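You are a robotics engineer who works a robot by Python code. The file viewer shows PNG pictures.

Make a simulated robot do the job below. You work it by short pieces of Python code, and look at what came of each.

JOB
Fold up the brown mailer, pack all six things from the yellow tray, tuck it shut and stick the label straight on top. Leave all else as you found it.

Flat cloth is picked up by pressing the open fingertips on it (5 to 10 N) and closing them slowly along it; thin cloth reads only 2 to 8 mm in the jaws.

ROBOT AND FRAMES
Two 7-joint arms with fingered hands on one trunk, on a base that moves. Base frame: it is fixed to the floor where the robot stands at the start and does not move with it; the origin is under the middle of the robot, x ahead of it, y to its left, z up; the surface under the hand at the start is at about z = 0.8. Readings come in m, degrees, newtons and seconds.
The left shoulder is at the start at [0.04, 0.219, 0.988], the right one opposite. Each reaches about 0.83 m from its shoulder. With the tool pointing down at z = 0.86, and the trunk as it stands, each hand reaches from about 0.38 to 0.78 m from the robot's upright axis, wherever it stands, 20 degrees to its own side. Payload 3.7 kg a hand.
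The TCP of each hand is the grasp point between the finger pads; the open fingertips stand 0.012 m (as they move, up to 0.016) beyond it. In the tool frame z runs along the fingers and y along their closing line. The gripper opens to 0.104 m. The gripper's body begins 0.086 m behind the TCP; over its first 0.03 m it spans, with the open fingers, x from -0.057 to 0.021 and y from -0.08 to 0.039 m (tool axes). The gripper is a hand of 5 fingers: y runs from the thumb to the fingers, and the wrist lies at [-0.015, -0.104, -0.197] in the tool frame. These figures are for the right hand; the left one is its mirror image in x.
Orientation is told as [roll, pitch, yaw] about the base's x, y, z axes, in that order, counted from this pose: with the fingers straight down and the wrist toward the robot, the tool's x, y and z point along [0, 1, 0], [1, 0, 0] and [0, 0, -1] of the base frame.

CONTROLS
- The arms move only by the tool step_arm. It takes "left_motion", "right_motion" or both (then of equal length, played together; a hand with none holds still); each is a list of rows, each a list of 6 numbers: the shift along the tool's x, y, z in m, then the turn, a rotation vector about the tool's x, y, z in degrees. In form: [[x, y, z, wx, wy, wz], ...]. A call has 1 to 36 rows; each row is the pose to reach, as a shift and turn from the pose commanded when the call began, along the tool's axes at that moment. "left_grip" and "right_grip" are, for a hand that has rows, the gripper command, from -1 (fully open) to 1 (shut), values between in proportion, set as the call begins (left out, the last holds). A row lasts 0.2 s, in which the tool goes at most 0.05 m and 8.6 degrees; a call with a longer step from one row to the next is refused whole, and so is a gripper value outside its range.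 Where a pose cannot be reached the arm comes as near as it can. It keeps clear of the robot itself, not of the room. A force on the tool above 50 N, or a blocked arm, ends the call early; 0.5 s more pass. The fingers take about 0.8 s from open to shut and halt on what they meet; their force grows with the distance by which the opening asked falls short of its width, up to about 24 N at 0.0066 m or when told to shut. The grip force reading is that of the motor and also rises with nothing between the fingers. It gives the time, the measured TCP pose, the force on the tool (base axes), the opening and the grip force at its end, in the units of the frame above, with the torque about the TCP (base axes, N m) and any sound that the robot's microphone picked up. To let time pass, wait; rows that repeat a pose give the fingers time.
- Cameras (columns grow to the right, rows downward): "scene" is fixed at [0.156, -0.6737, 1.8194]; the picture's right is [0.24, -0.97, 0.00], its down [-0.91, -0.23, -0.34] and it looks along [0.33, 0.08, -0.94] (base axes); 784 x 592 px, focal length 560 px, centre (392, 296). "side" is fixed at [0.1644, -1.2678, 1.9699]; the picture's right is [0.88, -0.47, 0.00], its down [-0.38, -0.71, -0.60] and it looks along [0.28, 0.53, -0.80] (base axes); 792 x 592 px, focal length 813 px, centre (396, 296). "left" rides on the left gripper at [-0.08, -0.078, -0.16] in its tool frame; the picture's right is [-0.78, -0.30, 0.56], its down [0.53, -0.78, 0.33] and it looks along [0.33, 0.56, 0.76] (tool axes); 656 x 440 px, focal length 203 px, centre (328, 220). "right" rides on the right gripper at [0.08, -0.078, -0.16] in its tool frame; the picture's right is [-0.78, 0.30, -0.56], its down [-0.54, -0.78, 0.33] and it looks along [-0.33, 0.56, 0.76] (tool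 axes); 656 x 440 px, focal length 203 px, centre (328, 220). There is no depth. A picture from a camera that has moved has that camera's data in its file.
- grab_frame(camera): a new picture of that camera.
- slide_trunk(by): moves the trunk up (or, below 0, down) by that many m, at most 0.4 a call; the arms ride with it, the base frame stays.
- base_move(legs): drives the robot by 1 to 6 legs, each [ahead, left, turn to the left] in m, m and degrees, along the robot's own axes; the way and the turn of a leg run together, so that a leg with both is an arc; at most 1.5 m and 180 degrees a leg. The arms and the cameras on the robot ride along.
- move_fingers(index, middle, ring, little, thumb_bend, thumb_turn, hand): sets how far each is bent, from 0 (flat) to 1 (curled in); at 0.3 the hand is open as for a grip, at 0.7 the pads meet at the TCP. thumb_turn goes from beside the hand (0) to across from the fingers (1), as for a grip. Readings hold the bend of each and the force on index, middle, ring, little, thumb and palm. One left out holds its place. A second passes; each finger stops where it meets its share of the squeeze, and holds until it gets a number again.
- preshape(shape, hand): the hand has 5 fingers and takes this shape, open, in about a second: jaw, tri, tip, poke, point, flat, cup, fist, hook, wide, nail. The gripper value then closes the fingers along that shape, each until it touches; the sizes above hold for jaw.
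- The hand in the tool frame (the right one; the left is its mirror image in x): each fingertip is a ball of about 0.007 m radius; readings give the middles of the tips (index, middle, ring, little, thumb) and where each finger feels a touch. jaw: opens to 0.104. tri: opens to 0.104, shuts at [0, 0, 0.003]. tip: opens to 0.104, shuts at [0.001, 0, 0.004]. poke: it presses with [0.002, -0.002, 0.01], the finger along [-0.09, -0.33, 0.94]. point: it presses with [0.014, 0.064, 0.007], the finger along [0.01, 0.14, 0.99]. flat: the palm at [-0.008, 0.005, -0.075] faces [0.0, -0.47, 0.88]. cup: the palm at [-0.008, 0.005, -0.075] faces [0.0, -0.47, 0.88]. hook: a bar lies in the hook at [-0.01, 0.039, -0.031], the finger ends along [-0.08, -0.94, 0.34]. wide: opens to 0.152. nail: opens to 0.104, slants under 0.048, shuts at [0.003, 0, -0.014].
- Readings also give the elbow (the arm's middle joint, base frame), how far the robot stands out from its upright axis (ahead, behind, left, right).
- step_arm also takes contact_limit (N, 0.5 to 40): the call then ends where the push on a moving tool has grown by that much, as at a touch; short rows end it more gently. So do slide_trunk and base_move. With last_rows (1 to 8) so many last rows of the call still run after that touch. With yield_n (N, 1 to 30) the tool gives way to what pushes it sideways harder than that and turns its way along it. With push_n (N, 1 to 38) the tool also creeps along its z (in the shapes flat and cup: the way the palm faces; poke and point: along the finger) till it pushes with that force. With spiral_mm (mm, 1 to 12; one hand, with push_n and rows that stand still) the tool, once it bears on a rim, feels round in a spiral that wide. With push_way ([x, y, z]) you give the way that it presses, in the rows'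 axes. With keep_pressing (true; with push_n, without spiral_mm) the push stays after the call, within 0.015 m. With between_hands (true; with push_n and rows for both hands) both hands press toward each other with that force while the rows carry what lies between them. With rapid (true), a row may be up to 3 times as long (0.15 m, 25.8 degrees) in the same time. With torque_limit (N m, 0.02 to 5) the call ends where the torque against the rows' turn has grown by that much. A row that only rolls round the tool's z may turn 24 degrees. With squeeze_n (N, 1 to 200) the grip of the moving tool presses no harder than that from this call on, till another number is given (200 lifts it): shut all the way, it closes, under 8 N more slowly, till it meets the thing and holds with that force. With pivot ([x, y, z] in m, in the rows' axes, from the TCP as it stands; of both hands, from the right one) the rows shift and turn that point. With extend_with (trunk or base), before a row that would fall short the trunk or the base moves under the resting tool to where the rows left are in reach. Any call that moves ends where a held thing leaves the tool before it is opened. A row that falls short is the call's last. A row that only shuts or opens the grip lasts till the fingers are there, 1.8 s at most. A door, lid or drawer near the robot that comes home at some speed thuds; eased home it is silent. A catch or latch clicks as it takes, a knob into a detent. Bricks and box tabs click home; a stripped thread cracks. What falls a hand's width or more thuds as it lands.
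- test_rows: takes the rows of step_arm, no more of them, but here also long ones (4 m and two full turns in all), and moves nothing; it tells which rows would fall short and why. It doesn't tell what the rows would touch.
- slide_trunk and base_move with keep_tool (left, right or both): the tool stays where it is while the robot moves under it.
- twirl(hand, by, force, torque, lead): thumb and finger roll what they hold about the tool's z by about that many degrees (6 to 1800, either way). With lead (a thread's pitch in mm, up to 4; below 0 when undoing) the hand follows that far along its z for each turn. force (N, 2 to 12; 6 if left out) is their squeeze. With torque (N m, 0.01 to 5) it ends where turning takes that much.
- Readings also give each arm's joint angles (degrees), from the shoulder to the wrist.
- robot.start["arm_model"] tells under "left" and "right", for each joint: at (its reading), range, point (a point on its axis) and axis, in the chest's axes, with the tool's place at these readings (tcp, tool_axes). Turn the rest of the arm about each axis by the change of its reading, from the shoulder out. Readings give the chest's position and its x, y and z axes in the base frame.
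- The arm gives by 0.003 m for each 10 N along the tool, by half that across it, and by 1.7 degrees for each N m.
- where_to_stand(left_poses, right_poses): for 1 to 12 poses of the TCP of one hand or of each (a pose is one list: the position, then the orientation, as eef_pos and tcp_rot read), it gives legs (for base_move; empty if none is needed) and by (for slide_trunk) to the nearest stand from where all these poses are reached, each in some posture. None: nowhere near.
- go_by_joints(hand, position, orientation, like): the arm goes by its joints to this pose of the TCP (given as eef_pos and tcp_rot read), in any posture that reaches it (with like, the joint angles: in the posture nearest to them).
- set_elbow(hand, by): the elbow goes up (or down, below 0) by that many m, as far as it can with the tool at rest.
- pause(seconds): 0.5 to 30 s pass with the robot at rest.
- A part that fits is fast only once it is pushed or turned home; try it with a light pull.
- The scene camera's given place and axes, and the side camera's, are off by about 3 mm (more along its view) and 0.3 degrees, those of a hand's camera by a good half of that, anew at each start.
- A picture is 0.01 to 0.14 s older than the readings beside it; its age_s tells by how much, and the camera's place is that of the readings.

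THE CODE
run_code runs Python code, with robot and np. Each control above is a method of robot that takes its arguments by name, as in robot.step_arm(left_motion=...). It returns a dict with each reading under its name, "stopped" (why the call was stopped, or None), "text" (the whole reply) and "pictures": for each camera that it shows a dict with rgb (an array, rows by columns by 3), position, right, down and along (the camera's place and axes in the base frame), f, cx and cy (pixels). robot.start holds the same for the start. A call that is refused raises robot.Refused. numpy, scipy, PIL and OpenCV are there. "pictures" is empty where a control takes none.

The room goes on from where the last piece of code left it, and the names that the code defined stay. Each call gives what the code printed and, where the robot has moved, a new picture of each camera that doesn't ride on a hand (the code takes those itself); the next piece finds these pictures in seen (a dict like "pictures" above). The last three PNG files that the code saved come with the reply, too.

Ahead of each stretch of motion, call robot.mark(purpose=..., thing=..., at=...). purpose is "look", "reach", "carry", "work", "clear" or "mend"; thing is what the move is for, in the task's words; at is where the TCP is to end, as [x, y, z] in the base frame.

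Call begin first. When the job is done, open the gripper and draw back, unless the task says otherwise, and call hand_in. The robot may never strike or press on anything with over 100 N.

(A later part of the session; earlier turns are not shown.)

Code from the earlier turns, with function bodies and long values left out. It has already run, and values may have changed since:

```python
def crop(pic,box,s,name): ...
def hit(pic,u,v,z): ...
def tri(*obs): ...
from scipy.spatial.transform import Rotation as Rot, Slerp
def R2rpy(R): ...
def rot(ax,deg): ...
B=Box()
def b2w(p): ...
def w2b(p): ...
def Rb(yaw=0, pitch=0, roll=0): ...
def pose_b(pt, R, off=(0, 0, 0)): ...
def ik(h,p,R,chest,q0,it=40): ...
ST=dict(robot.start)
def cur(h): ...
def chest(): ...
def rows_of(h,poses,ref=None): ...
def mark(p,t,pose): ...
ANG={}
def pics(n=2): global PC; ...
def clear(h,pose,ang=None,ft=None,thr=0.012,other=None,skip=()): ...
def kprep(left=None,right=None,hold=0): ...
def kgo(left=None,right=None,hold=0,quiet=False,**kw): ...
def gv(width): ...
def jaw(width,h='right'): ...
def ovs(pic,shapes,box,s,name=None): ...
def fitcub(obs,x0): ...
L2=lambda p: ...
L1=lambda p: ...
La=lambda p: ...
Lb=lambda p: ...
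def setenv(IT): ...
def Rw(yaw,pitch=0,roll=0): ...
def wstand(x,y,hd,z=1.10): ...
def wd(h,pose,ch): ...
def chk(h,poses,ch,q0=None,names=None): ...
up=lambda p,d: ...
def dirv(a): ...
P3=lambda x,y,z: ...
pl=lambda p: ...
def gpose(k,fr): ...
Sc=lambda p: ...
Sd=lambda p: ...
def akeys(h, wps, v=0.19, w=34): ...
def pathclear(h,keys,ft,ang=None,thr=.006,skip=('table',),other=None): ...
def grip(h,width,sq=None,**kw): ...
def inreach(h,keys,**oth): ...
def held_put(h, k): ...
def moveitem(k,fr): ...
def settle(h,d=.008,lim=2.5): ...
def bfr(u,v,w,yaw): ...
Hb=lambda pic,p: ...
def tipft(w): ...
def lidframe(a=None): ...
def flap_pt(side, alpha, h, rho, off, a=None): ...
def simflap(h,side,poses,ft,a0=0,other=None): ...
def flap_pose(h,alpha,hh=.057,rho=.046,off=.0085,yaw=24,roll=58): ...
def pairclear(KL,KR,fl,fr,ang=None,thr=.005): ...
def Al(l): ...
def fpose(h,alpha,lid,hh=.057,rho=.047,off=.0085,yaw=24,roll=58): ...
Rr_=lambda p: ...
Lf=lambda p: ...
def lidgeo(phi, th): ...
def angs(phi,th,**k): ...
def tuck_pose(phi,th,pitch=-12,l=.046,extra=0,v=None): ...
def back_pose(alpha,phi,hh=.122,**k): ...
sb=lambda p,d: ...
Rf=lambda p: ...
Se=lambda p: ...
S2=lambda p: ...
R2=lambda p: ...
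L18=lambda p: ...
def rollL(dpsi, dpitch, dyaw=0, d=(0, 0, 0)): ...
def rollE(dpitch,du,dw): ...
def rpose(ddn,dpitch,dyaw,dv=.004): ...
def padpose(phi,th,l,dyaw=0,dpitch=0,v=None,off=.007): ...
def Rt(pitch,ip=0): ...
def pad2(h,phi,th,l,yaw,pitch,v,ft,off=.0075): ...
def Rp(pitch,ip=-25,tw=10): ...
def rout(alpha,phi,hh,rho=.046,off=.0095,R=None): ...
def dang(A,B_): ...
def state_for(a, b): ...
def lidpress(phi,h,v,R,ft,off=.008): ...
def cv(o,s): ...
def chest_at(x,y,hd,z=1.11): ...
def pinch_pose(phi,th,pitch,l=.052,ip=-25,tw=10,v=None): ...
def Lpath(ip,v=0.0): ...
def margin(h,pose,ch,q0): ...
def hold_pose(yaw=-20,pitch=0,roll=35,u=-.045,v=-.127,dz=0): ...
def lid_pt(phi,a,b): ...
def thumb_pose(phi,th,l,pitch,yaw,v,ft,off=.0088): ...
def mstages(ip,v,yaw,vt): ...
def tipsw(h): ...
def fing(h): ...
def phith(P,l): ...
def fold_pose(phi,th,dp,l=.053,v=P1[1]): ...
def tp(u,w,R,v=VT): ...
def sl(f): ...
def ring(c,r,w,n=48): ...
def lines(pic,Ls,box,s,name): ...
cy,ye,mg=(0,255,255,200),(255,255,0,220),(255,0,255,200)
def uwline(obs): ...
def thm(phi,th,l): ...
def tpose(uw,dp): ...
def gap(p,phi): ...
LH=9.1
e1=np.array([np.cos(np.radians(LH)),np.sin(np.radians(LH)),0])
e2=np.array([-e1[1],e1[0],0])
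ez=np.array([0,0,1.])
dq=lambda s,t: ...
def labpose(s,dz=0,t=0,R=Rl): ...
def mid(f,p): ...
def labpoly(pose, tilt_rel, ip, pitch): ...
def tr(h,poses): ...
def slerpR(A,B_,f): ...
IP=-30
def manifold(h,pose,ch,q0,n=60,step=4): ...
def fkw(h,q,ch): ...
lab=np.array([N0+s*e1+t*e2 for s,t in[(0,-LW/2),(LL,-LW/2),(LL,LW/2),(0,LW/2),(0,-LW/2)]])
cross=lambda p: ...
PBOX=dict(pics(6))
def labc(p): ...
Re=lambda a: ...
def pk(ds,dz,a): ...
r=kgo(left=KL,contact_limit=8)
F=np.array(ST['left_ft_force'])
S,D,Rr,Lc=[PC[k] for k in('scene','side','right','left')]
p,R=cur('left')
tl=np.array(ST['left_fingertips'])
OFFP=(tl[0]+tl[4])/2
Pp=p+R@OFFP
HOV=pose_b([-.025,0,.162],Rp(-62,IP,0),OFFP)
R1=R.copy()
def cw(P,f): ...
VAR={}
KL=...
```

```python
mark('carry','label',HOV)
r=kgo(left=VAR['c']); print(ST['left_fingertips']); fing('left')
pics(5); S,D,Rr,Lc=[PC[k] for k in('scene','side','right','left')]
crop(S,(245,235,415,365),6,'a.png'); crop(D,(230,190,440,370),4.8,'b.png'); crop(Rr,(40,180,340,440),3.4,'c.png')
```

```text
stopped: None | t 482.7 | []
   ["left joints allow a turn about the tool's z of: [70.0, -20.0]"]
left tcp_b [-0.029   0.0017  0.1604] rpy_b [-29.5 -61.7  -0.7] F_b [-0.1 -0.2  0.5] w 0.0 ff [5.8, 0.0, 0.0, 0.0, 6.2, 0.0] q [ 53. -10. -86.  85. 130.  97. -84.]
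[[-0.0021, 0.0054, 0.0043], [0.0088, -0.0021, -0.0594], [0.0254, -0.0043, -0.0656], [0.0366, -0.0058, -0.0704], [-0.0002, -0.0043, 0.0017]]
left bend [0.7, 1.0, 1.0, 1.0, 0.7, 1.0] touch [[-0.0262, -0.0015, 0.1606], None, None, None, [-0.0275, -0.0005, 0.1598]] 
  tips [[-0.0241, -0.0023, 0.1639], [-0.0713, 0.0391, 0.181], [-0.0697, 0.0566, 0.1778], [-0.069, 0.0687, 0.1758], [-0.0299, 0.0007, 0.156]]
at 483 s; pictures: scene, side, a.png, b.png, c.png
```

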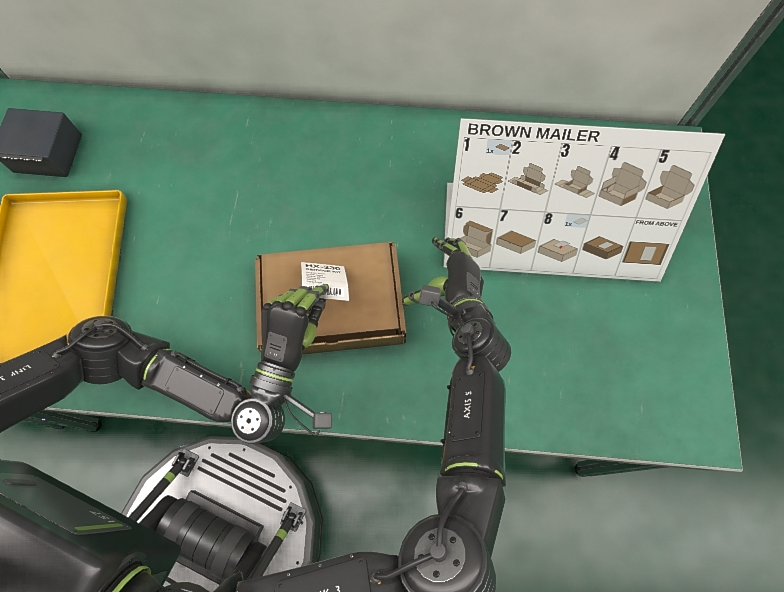

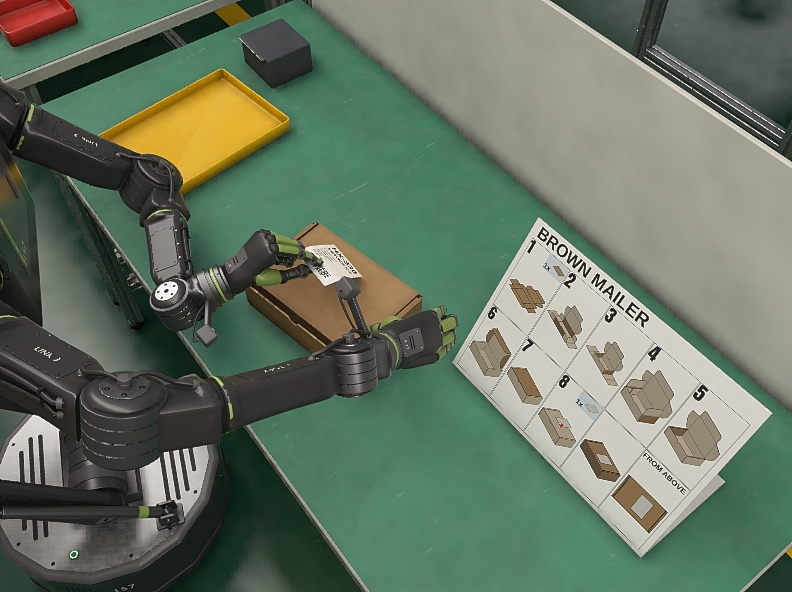

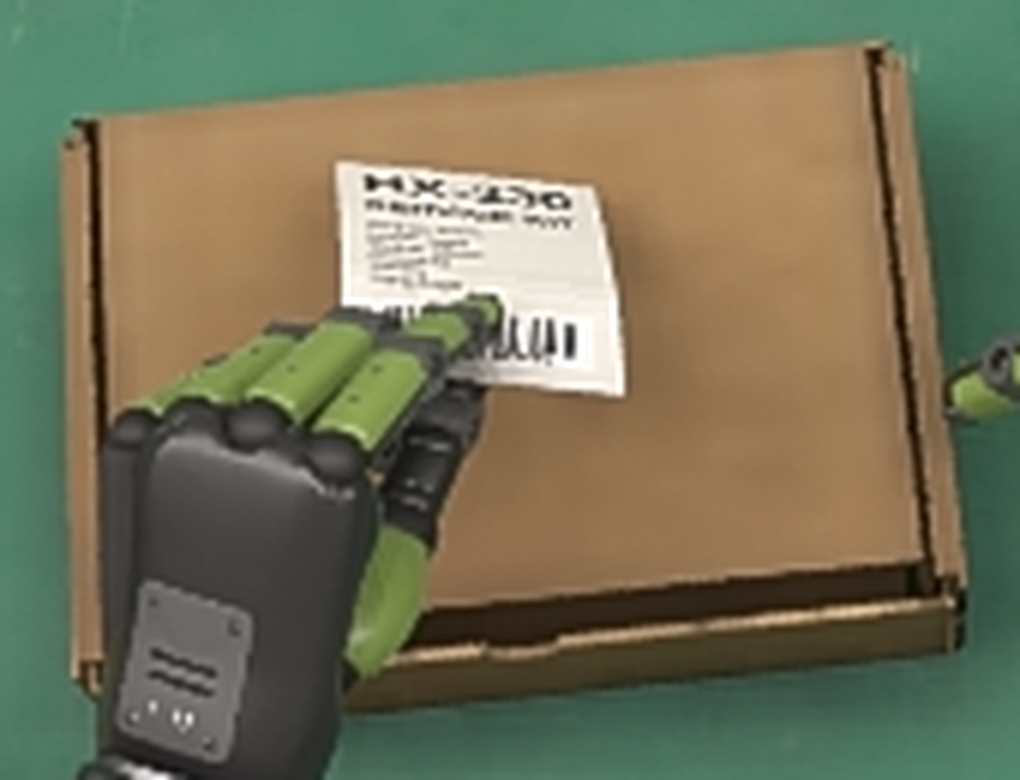

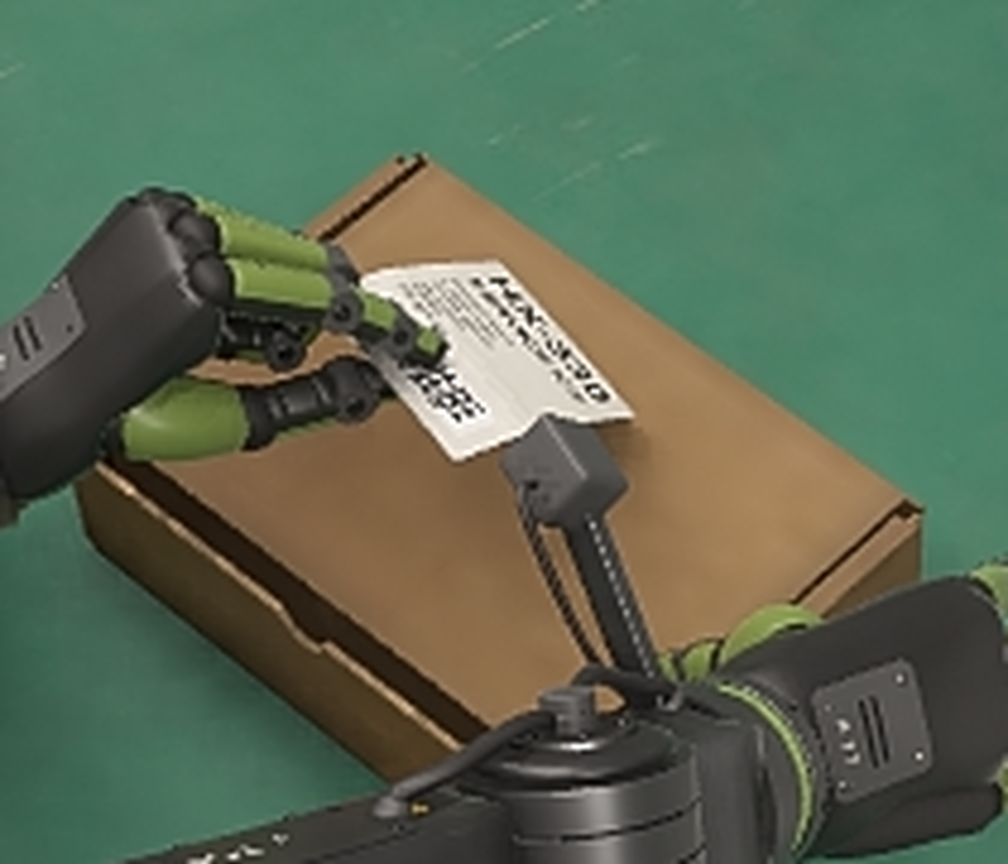

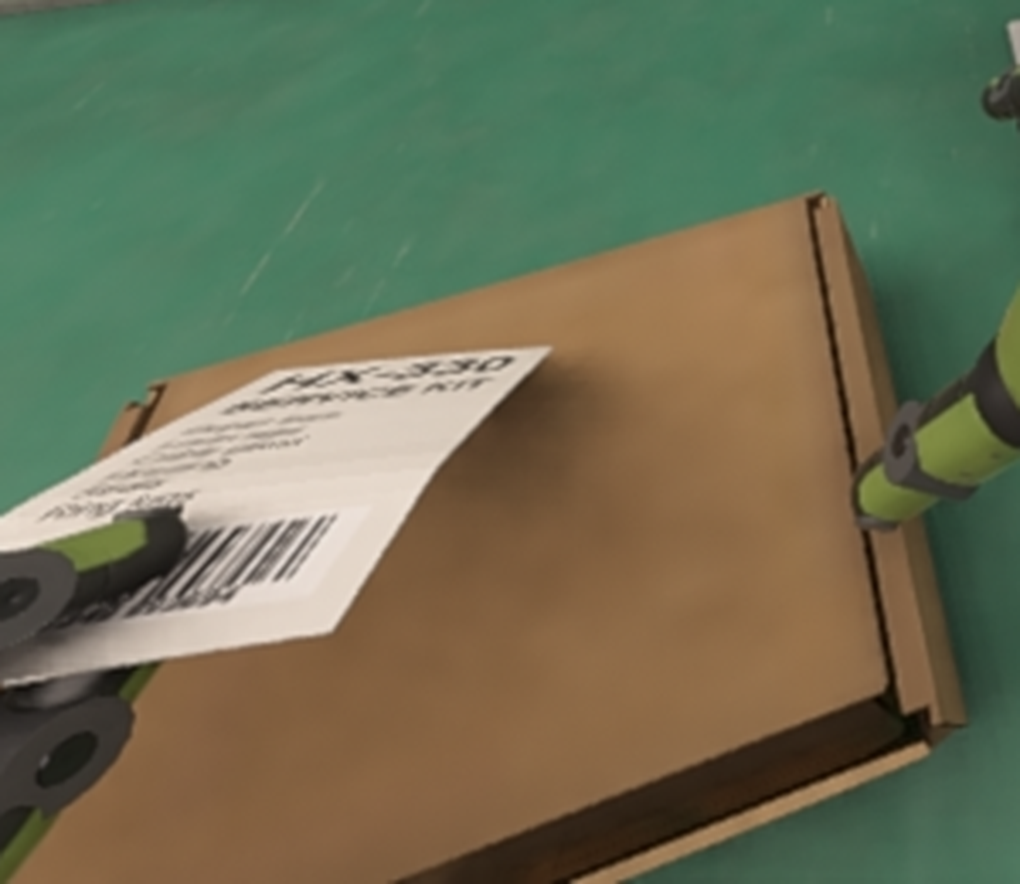

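```python
s6,d48,r34=cv((245,235),6),cv((230,190),4.8),cv((40,180),3.4)
O={'FL':[(S,s6(336,162)),(D,d48(498,262)),(Rr,r34(280,372))],'FR':[(S,s6(594,186)),(D,d48(634,416)),(Rr,r34(552,347))],'NR':[(S,s6(625,397)),(D,d48(455,461)),(Rr,r34(333,632))],
'lidBL':[(S,s6(101,122)),(D,d48(428,162)),(Rr,r34(166,386))],'lidBR':[(S,s6(867,46)),(D,d48(896,504)),(Rr,r34(806,197))],'lidFR':[(S,s6(920,562)),(Rr,r34(886,690))]}
Q={}
for k,o in O.items():
    p,e=tri(*[(pic,*uv) for pic,uv in o]); Q[k]=w2b(p); print(k,np.round(Q[k],4),np.round(np.array(e),1).tolist())
print('width',np.linalg.norm(Q['FL']-Q['FR']),'side',np.linalg.norm(Q['FR']-Q['NR']))
crop(Lc,(260,180,460,340),5,'c.png'); crop(PBOX['scene'],(245,235,415,365),6,'a.png'); crop(PBOX['side'],(230,190,440,370),4.8,'b.png')
```

```text
FL [0.0527 0.0431 0.1083] [[-0.2, 0.2], [0.4, 0.3], [-0.7, -0.2]]
FR [ 0.0439 -0.0311  0.0918] [[-0.1, 0.4], [0.3, 0.1], [-0.3, -0.4]]
NR [-0.0466 -0.0385  0.1587] [[-0.1, -0.2], [0.0, 0.4], [-0.9, 0.1]]
lidBL [0.0881 0.1186 0.0753] [[-0.2, 0.3], [-0.0, 0.5], [-0.1, -1.0]]
lidBR [ 0.0866 -0.1181  0.0782] [[0.4, 0.9], [1.1, -0.8], [-0.8, 0.5]]
lidFR [-0.075  -0.1169  0.0684] [[0.2, 0.2], [-0.4, -0.3]]
width 0.07650299186975754 side 0.11278603358644801
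at 483 s; pictures: c.png, a.png, b.png
```

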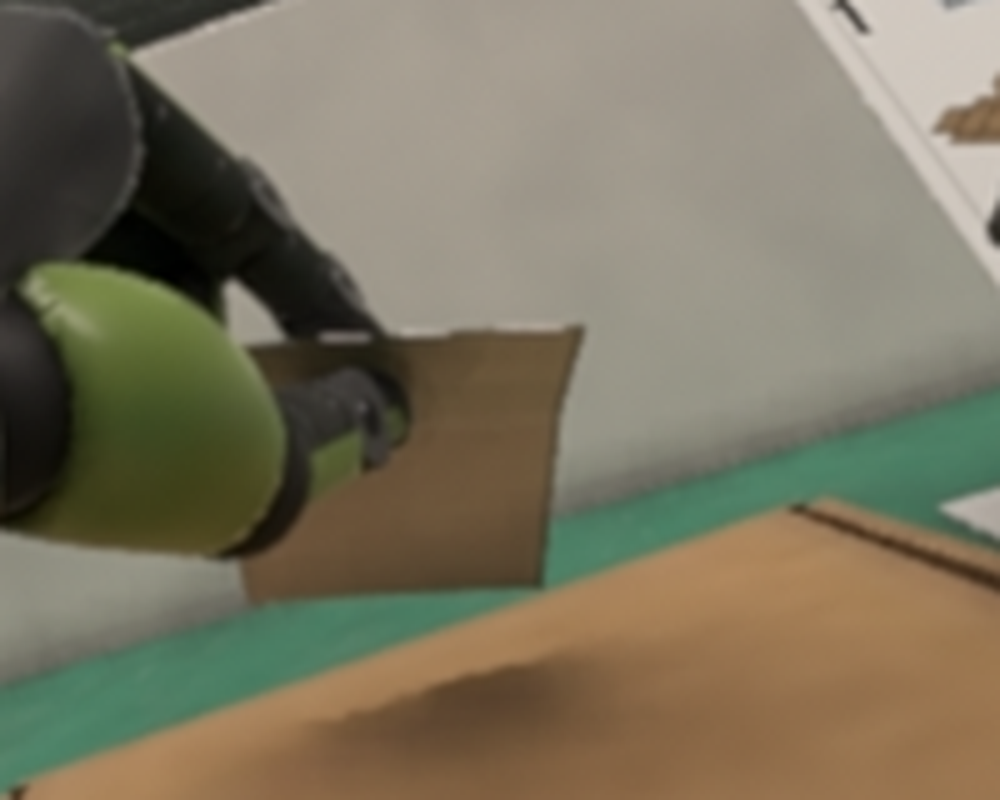

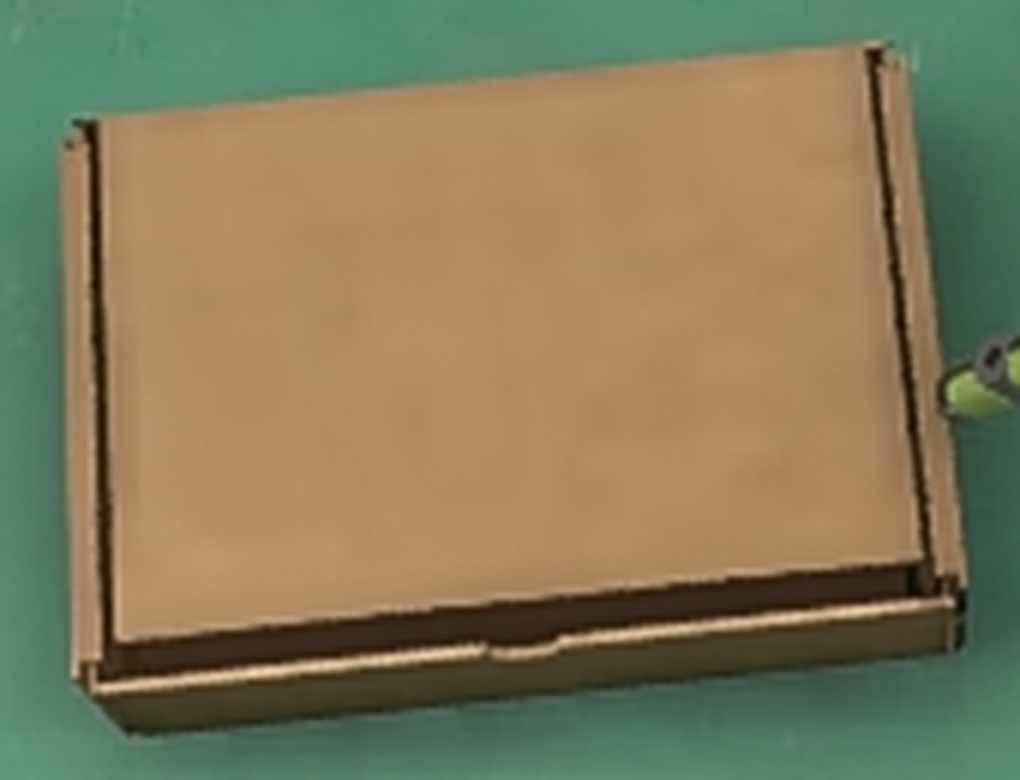

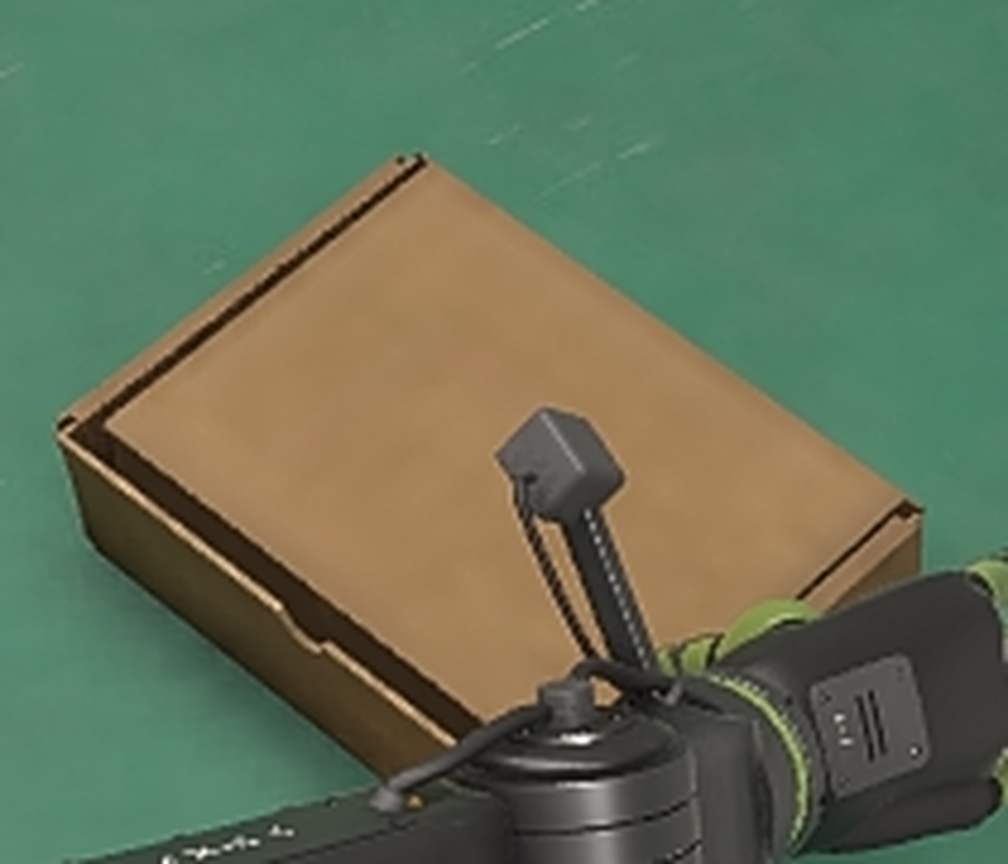

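```python
p,R=cur('left'); Rc=rot('z',-B.ang)@R; tl=np.array(ST['left_fingertips']); OFFP=(tl[0]+tl[4])/2; Pb=w2b(p+R@OFFP)
wv=Q['FL']-Q['FR']; lv=Q['FR']-Q['NR']; lv/=np.linalg.norm(lv); wv/=np.linalg.norm(wv); wv=wv-0.5*(wv@lv)*lv; wv/=np.linalg.norm(wv)
lidv=Q['lidBL']-Q['lidBR']; lidv[2]=0; lidv/=np.linalg.norm(lidv); print('lid edge',lidv,'label edge',wv)
tv=np.array([0.003,1,0]); ax=np.cross(wv,tv); Rfix=Rot.from_rotvec(ax/np.linalg.norm(ax)*np.arcsin(np.linalg.norm(ax))).as_matrix()
FM=(Q['FL']+Q['FR'])/2-Pb; print('far mid rel',FM,Rfix@FM)
for dl in(6,10,14):
    Rn=rot('y',dl)@Rfix@Rc; fm=rot('y',dl)@Rfix@FM
    P_=pose_b([-.027,-fm[1],.0765+.028],Rn,OFFP); m=margin('left',P_,chest(),ST['left_joint angles'])
    print(dl,np.round(fm,4),np.round(R2rpy(Rn),1),round(m[0]),np.round(m[1]),clear('left',P_,ANG,tl,thr=.035))
```

```text
lid edge [0.0064429  0.99997924 0.        ] label edge [0.10401885 0.96892138 0.22443582]
far mid rel [ 0.07533354  0.0068184  -0.05985   ] [ 0.07490187  0.00078539 -0.06076798]
6 [ 0.0681  0.0008 -0.0683] [-50.4 -53.2  23.6] 7 [ 49. -16. -90.  70. 129. 103. -62.] front:{'thumb': 20, 'palm': 23, 'littletip': 28} lid:{'thumb': 16, 'thumbtip': 18, 'little': 26} tuck:{'thumb': 16, 'littletip': 29, 'little': 29}
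10 [ 0.0632  0.0008 -0.0729] [-48.  -49.5  21.7] 7 [ 51. -16. -90.  72. 134. 104. -61.] front:{'thumb': 23, 'palm': 28, 'littletip': 32} lid:{'thumb': 18, 'thumbtip': 18, 'indextip': 26} tuck:{'thumb': 19, 'little': 31, 'littletip': 32}
14 [ 0.058   0.0008 -0.0771] [-45.8 -45.7  20.1] 7 [ 53. -16. -90.  74. 140. 106. -61.] front:{'thumb': 25, 'palm': 33} lid:{'thumbtip': 19, 'thumb': 19, 'indextip': 26} tuck:{'thumb': 22, 'little': 34}
at 483 s; pictures: none, as the robot has not moved
```

```python
Rn=rot('y',3)@Rfix@Rc; fm=rot('y',3)@Rfix@FM; UF=.062; WL=.0768
A1=pose_b(np.array([UF-.0005,0,WL+.009])-fm,Rn,OFFP)
def lay(h,R_=None,v=None): return pose_b([UF-np.sqrt(.0962**2-h*h),-fm[1] if v is None else v,WL+h],Rn if R_ is None else R_,OFFP)
KL=akeys('left',[A1],v=.05,w=16)
t=tr('left',kprep(KL)['left']+[lay(h) for h in(.06,.05,.04,.025)]+[up(sb(lay(.025),(-.05,0,0)),.01) if False else pose_b([-.085,.01,.112],Rn,OFFP)]); print(t); assert 'every row' in t
print(clear('left',lay(.025),ANG,tl,thr=.03))
mark('carry','label',A1)
r=kgo(left=KL); print(ST['left_fingertips'],np.round(w2b(cur('left')[0])-w2b(A1[0]),4),dang(cur('left')[1],A1[1]))
pics(6); S,D,Rr,Lc=[PC[k] for k in('scene','side','right','left')]
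crop(S,(285,245,365,315),12,'a.png'); crop(D,(290,225,380,300),11,'b.png'); crop(Rr,(40,250,240,400),5,'c.png')
```

```text
left hand would fall short: row 11 (row 11: the arm would meet the robot's body; short by 0.009 m and 0.0 degrees; no clear posture reaches the last pose from here; it do
Traceback (most recent call last):
  File "code234", line 6, in <module>
    t=tr('left',kprep(KL)['left']+[lay(h) for h in(.06,.05,.04,.025)]+[up(sb(lay(.025),(-.05,0,0)),.01) if False else pose_b([-.085,.01,.112],Rn,OFFP)]); print(t); assert 'every row' in t
                                                                                                                                                                           ^^^^^^^^^^^^^^^^
AssertionError
at 483 s; pictures: scene, side
```

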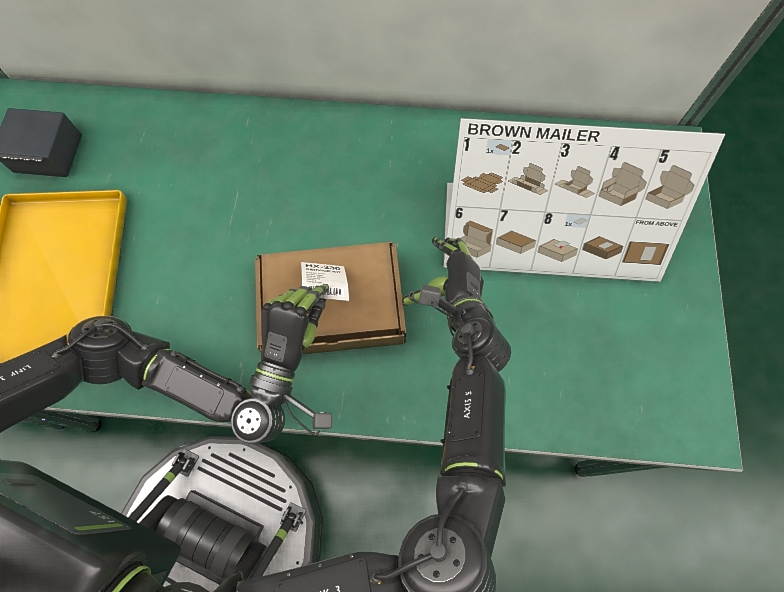

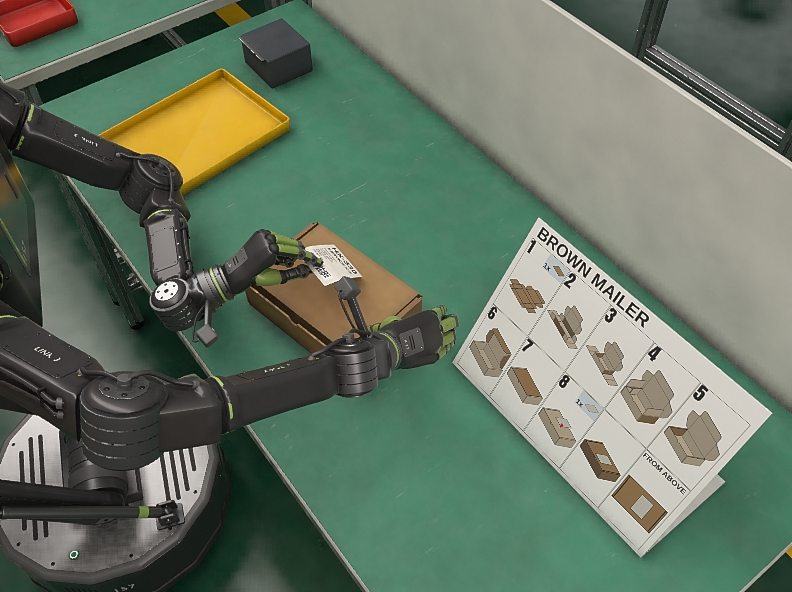

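```python
t=tr('left',kprep(KL)['left']+[lay(h) for h in(.06,.05,.04,.025)]+[pose_b([-.068,.025,.108],rot('z',-5)@Rn,OFFP),pose_b([-.09,.09,.14],rot('z',-15)@Rn,OFFP)]); print(t); assert 'every row' in t
print(clear('left',lay(.025),ANG,tl,thr=.03))
mark('carry','label',A1)
r=kgo(left=KL); print(ST['left_fingertips'],np.round(w2b(cur('left')[0])-w2b(A1[0]),4),dang(cur('left')[1],A1[1]))
pics(6); S,D,Rr,Lc=[PC[k] for k in('scene','side','right','left')]
crop(S,(285,245,365,315),12,'a.png'); crop(D,(290,225,380,300),11,'b.png'); crop(Rr,(40,250,240,400),5,'c.png')
```

```text
every row is in reach
table:{'wrist': 29} front:{'thumb': 14, 'palm': 19, 'littletip': 22} lid:{'thumb': 11, 'thumbtip': 15, 'little': 22} tuck:{'thumb': 11, 'little': 23, 'littletip': 24}
stopped: None | t 484.2 | []
   ["left joints allow a turn about the tool's z of: [90.0, -10.0]"]
left tcp_b [-0.011   0.0016  0.1508] rpy_b [-52.7 -56.3  25.6] F_b [-0.2 -0.6  0.1] w 0.0 ff [5.7, 0.0, 0.1, 0.0, 5.7, 0.0] q [ 51. -14. -85.  75. 125. 100. -69.]
[[-0.0021, 0.0054, 0.0043], [0.0088, -0.0021, -0.0594], [0.0254, -0.0043, -0.0656], [0.0366, -0.0058, -0.0704], [0.0002, -0.0053, 0.0019]] [0.0014 0.     0.0003] 0.4262295506390199
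at 484 s; pictures: scene, side, a.png, b.png, c.png
```

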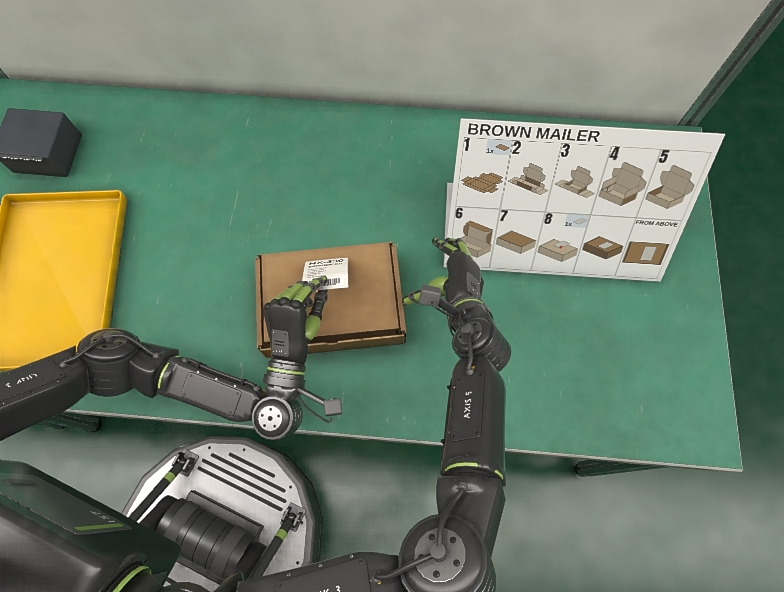

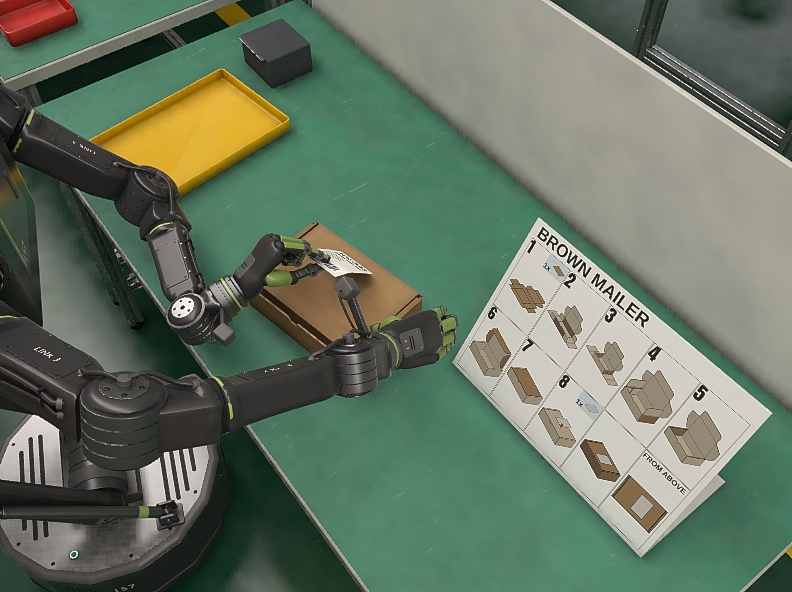

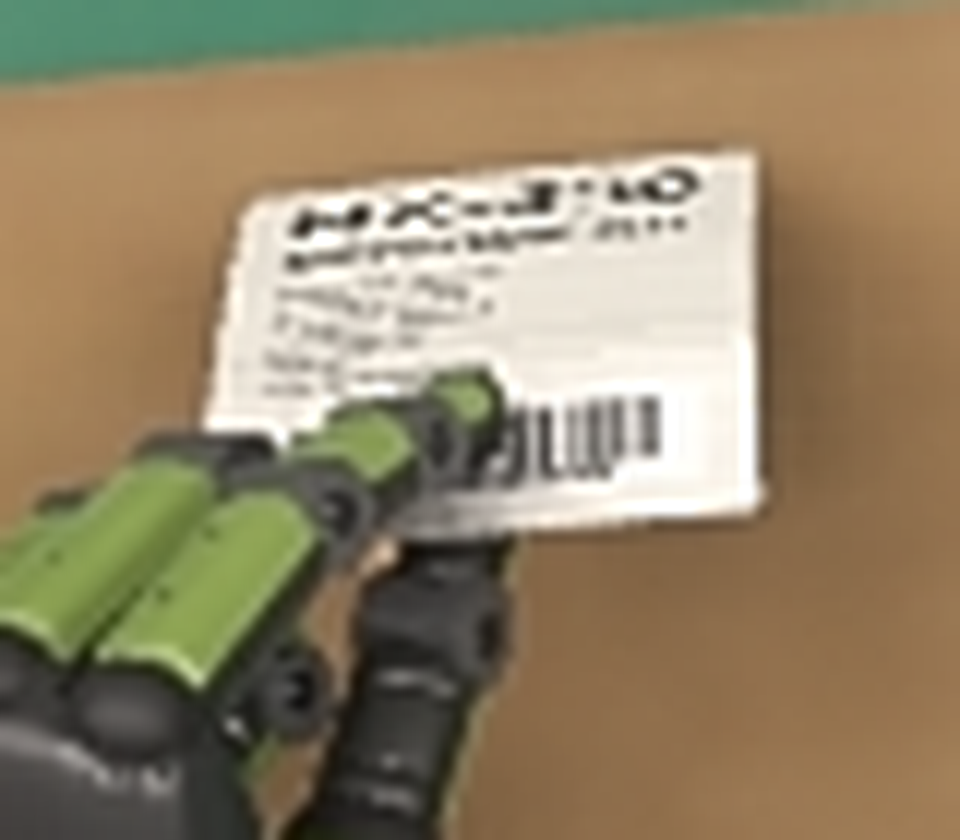

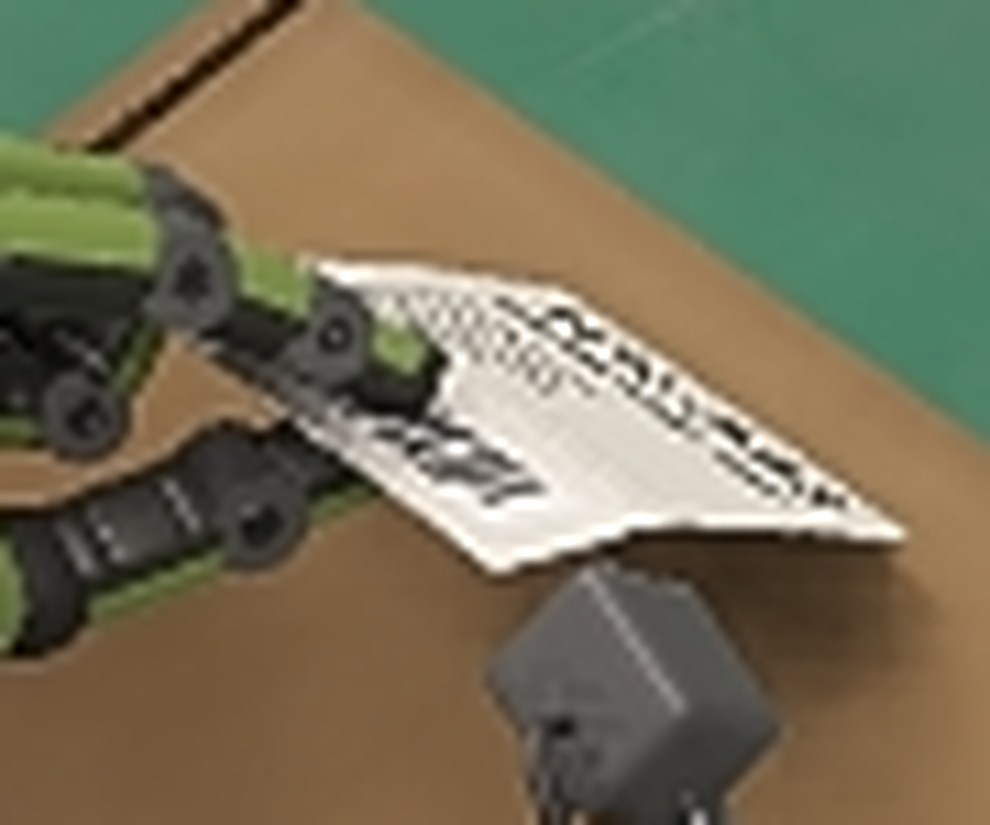

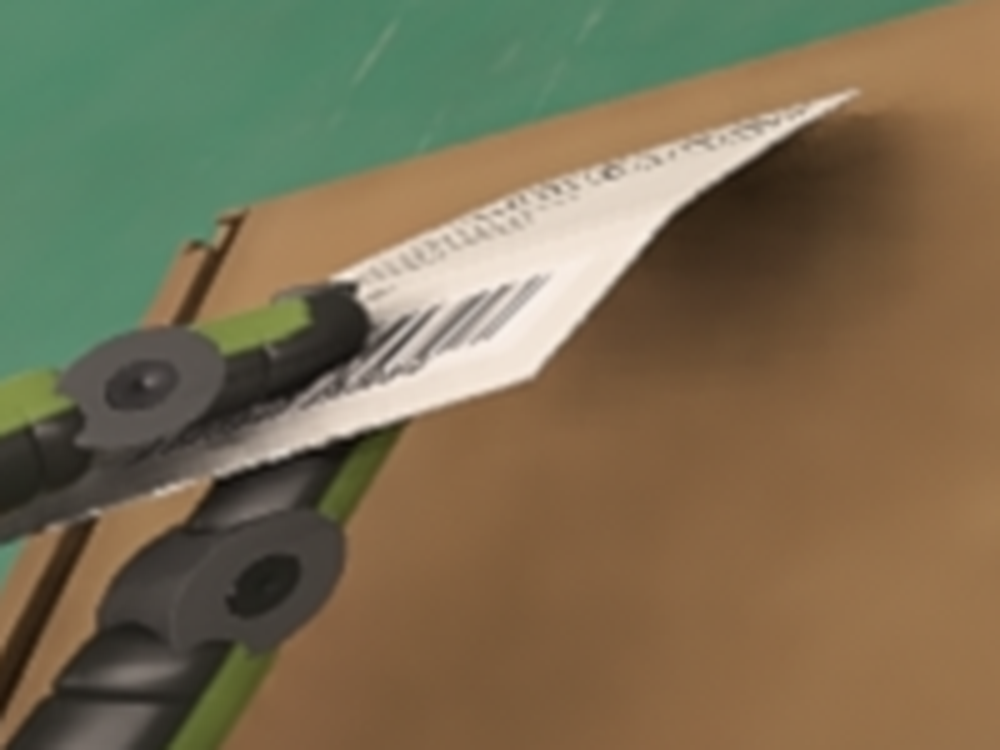

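```python
s12,d11,r5=cv((285,245),12),cv((290,225),11),cv((40,250),5)
O={'FL':[(S,s12(248,197)),(D,d11(562,287)),(Rr,r5(527,185))],'FR':[(S,s12(757,149)),(D,d11(912,541)),(Rr,r5(862,90))],'NR':[(S,s12(763,512)),(D,d11(490,575)),(Rr,r5(535,379))]}
for k,o in O.items():
    p,e=tri(*[(pic,*uv) for pic,uv in o]); Q[k]=w2b(p); print(k,np.round(Q[k],4),np.round(np.array(e),1).tolist())
wv=Q['FL']-Q['FR']; lv=Q['FR']-Q['NR']; print('edge',wv,np.degrees(wv[[0,2]]/wv[1]),'long',lv,np.degrees(lv[1]/np.linalg.norm(lv)))
def edgefit(pic,p0,p1,half=3,n=30,ch=None):
    # sub-pixel straight edge between two rough image points
    from scipy.ndimage import map_coordinates
    g=pic['rgb'].astype(float); g=g[...,2] if ch is None else ch(g); p0=np.array(p0,float);p1=np.array(p1,float); d=(p1-p0)/np.linalg.norm(p1-p0); nn=np.array([-d[1],d[0]]); ts=np.arange(-half,half+.01,.1); P=[]
    for f in np.linspace(0,1,n):
        c=p0+f*(p1-p0); X=c+ts[:,None]*nn; v=map_coordinates(g,[X[:,1]-.5,X[:,0]-.5],order=1); gr=np.gradient(v); gr=np.maximum(gr*np.sign(v[-1]-v[0]),0)**2; P.append(c+nn*(gr@ts)/gr.sum())
    P=np.array(P); m=P.mean(0); u=np.linalg.svd(P-m)[2][0]; u*=np.sign(u@d); L=np.linalg.norm(p1-p0)/2
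    return m-L*u,m+L*u
def heading(pic,p0,p1,w,**k):
    a,b=edgefit(pic,p0,p1,**k); A,B_=[w2b(hit(pic,*x,.8025+w)) for x in(a,b)]; d=B_-A; return np.round(A,4),np.round(B_,4),round(float(np.degrees(np.arctan2(d[1],d[0]))),2)
print('lid back',heading(S,s6(840,49),s6(130,118),.0768,ch=lambda g:g[...,0]))
print('lid front',heading(PBOX['scene'],s6(890,565),s6(150,638),.074,half=1.8,ch=lambda g:g[...,0]))
print('label far',heading(S,s12(730,152),s12(275,194),(Q['FL'][2]+Q['FR'][2])/2,half=1.6))
```

```text
FL [0.0625 0.0372 0.0876] [[-0.1, 0.1], [0.1, 0.1], [-0.3, -0.1]]
FR [ 0.0614 -0.0394  0.0888] [[-0.1, 0.3], [0.2, 0.2], [-0.3, -0.5]]
NR [-0.0244 -0.0392  0.1611] [[-0.1, 0.1], [0.4, 0.3], [-1.2, 0.4]]
edge [ 0.00110846  0.07664265 -0.00119162] [ 0.82865143 -0.89082195] long [ 0.08584914 -0.00020468 -0.07232225] -0.10447196666770087
lid back (array([ 0.0905, -0.1093,  0.0768]), array([0.0898, 0.109 , 0.0768]), 90.18)
lid front (array([-0.0756, -0.1076,  0.074 ]), array([-0.0763,  0.108 ,  0.074 ]), 90.2)
label far (array([ 0.0621, -0.0356,  0.0882]), array([0.0621, 0.0329, 0.0882]), 90.06)
at 484 s; pictures: none, as the robot has not moved
```

```python
p,R=cur('left'); Rn=rot('z',-B.ang)@R; tl=np.array(ST['left_fingertips']); OFFP=(tl[0]+tl[4])/2; Pb=w2b(p+R@OFFP)
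Fm=(Q['FL']+Q['FR'])/2; chord=np.linalg.norm((Fm-Pb)[[0,2]]); print(Pb,Fm,chord)
def lay(h): return pose_b([UF-np.sqrt(chord**2-h*h),Pb[1]+.0008,WL+h],Rn,OFFP)
h0=Pb[2]-Fm[2]
KL=[(0.6,lay(h0)),(1.1,lay(.052)),(1.6,lay(.04)),(2.4,lay(.026))]
J5=jaw(.05,'right')
def press(u,dz,R_=None,v=-.005): return pose_b([u,v,WL+.008+dz],Rb(50,10,5) if R_ is None else R_,J5[1])
RA=press(.054,.022); pr,Rr0=cur('right')
midR=(b2w([.02,-.11,.15]),slerpR(Rr0,RA[1],.55))
KR=akeys('right',[midR,RA],v=.12,w=36); print([round(k[0],1) for k in KR],wd('right',RA,chest()))
pairclear(KL,KR,tl,J5,thr=.014)
print('press',clear('right',press(.054,0),ANG,J5,thr=.012,other=(lay(.026),tl)),np.round(w2b(press(.054,0)[0]+J5@RA[1].T),3))
pa=kprep(KL,KR); r=robot.test_rows(left_motion=rows_of('left',pa['left']+[lay(.026)]*3),right_motion=rows_of('right',pa['right']+[press(.054,0),press(0,0),press(-.04,0)])); print(r['text'].split('\n')[0])
```

```text
[-0.00880225 -0.00076804  0.15021858] [ 0.06196342 -0.00110771  0.0881562 ] 0.09412502195781706
[np.float64(1.8), np.float64(3.2)] 0.557
10 L lid:{'thumb': 13} tuck:{'thumb': 13} | R 
11 L lid:{'thumb': 12} tuck:{'thumb': 12} | R 
12 L lid:{'thumb': 12} tuck:{'thumb': 12} | R 
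13 L lid:{'thumb': 12} tuck:{'thumb': 12} | R 
14 L lid:{'thumb': 12} tuck:{'thumb': 12} | R 
15 L lid:{'thumb': 12} tuck:{'thumb': 12} | R 
press lid:{'middletip': 1, 'ringtip': 3, 'indextip': 3} [[ 0.041  0.006  0.087]
 [ 0.054 -0.005  0.085]
 [ 0.068 -0.014  0.087]
 [ 0.082 -0.023  0.101]
 [ 0.005 -0.048  0.098]]
every row is in reach
at 484 s; pictures: scene, side
```

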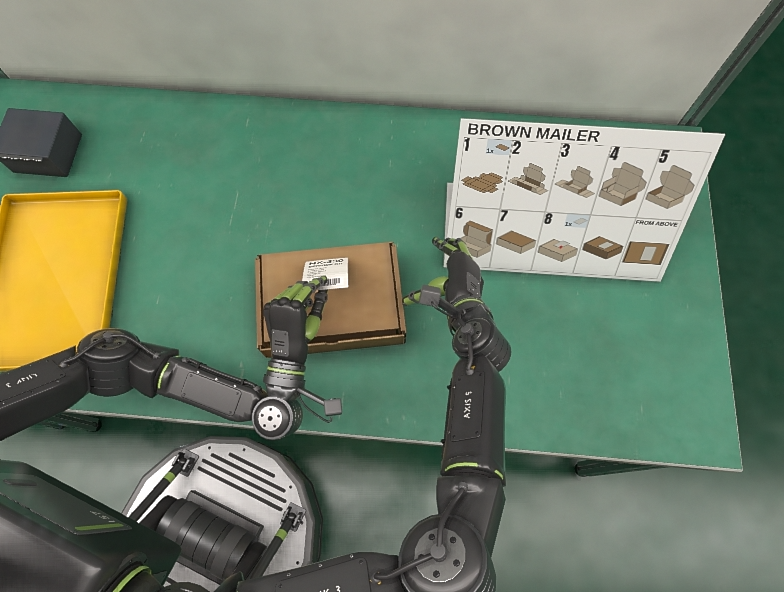

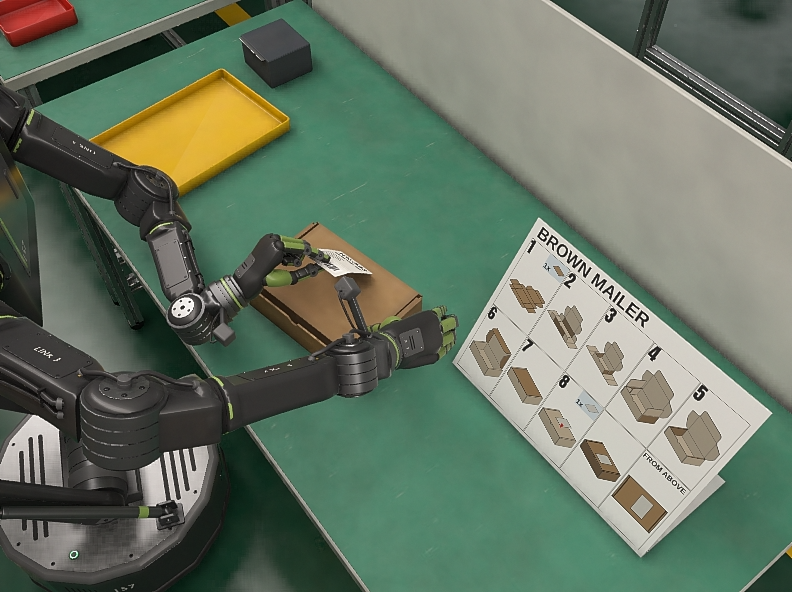

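```python
mark('carry','label',KL[-1][1])
r=kgo(left=KL,right=KR,right_grip=float(gv(.05))); fing('left'); fing('right')
pics(5); S,D,Rr,Lc=[PC[k] for k in('scene','side','right','left')]
tgt=b2w(np.array([[UF,-.038,WL],[UF,.038,WL],[UF-.115,.038,.0748],[UF-.115,-.038,.0748],[UF,-.038,WL]]))
lines(S,[(tgt,cy)],(275,235,385,325),9,'a.png'); lines(Rr,[(tgt,cy)],(200,140,520,400),3.2,'c.png'); lines(Lc,[(tgt,cy)],(260,180,480,340),4.6,'b.png')
```

```text
stopped: None | t 487.7 | []
   ["left joints allow a turn about the tool's z of: [100.0, 0.0]", "right joints allow a turn about the tool's z of: [40.0, -20.0]"]
left tcp_b [-0.0301  0.0038  0.1024] rpy_b [-52.7 -56.3  25.6] F_b [0.8 0.  0. ] w 0.0 ff [5.8, 0.1, 0.0, 0.0, 5.8, 0.1] q [ 45. -16. -88.  70. 121. 100. -63.]
right tcp_b [ 0.0269 -0.0202  0.1172] rpy_b [ 5.1 10.  50.9] F_b [ 0.3  0.1 -0.3] w 0.049 ff [0.1, 0.1, 0.0, 0.0, 0.0, 0.1] q [ 105.   22. -121.   56.  -38.   68.  119.]
left bend [0.7, 1.0, 1.0, 1.0, 0.7, 1.0] touch [[-0.027, 0.0011, 0.1024], None, None, None, [-0.0275, 0.0011, 0.1021]] 
  tips [[-0.0247, 0.0012, 0.1064], [-0.0756, 0.0403, 0.1167], [-0.0761, 0.0567, 0.1097], [-0.0769, 0.0681, 0.1051], [-0.0312, 0.0017, 0.0973]]
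right bend [0.51, 0.51, 0.51, 0.51, 0.52, 1.0] touch [None, None, None, None, [-0.0106, -0.0706, 0.1216]] 
  tips [[0.0413, 0.0076, 0.1083], [0.0536, -0.0033, 0.1066], [0.0694, -0.0127, 0.109], [0.0834, -0.0196, 0.1187], [0.0064, -0.0452, 0.1197]]
at 488 s; pictures: scene, side, a.png, c.png, b.png
```

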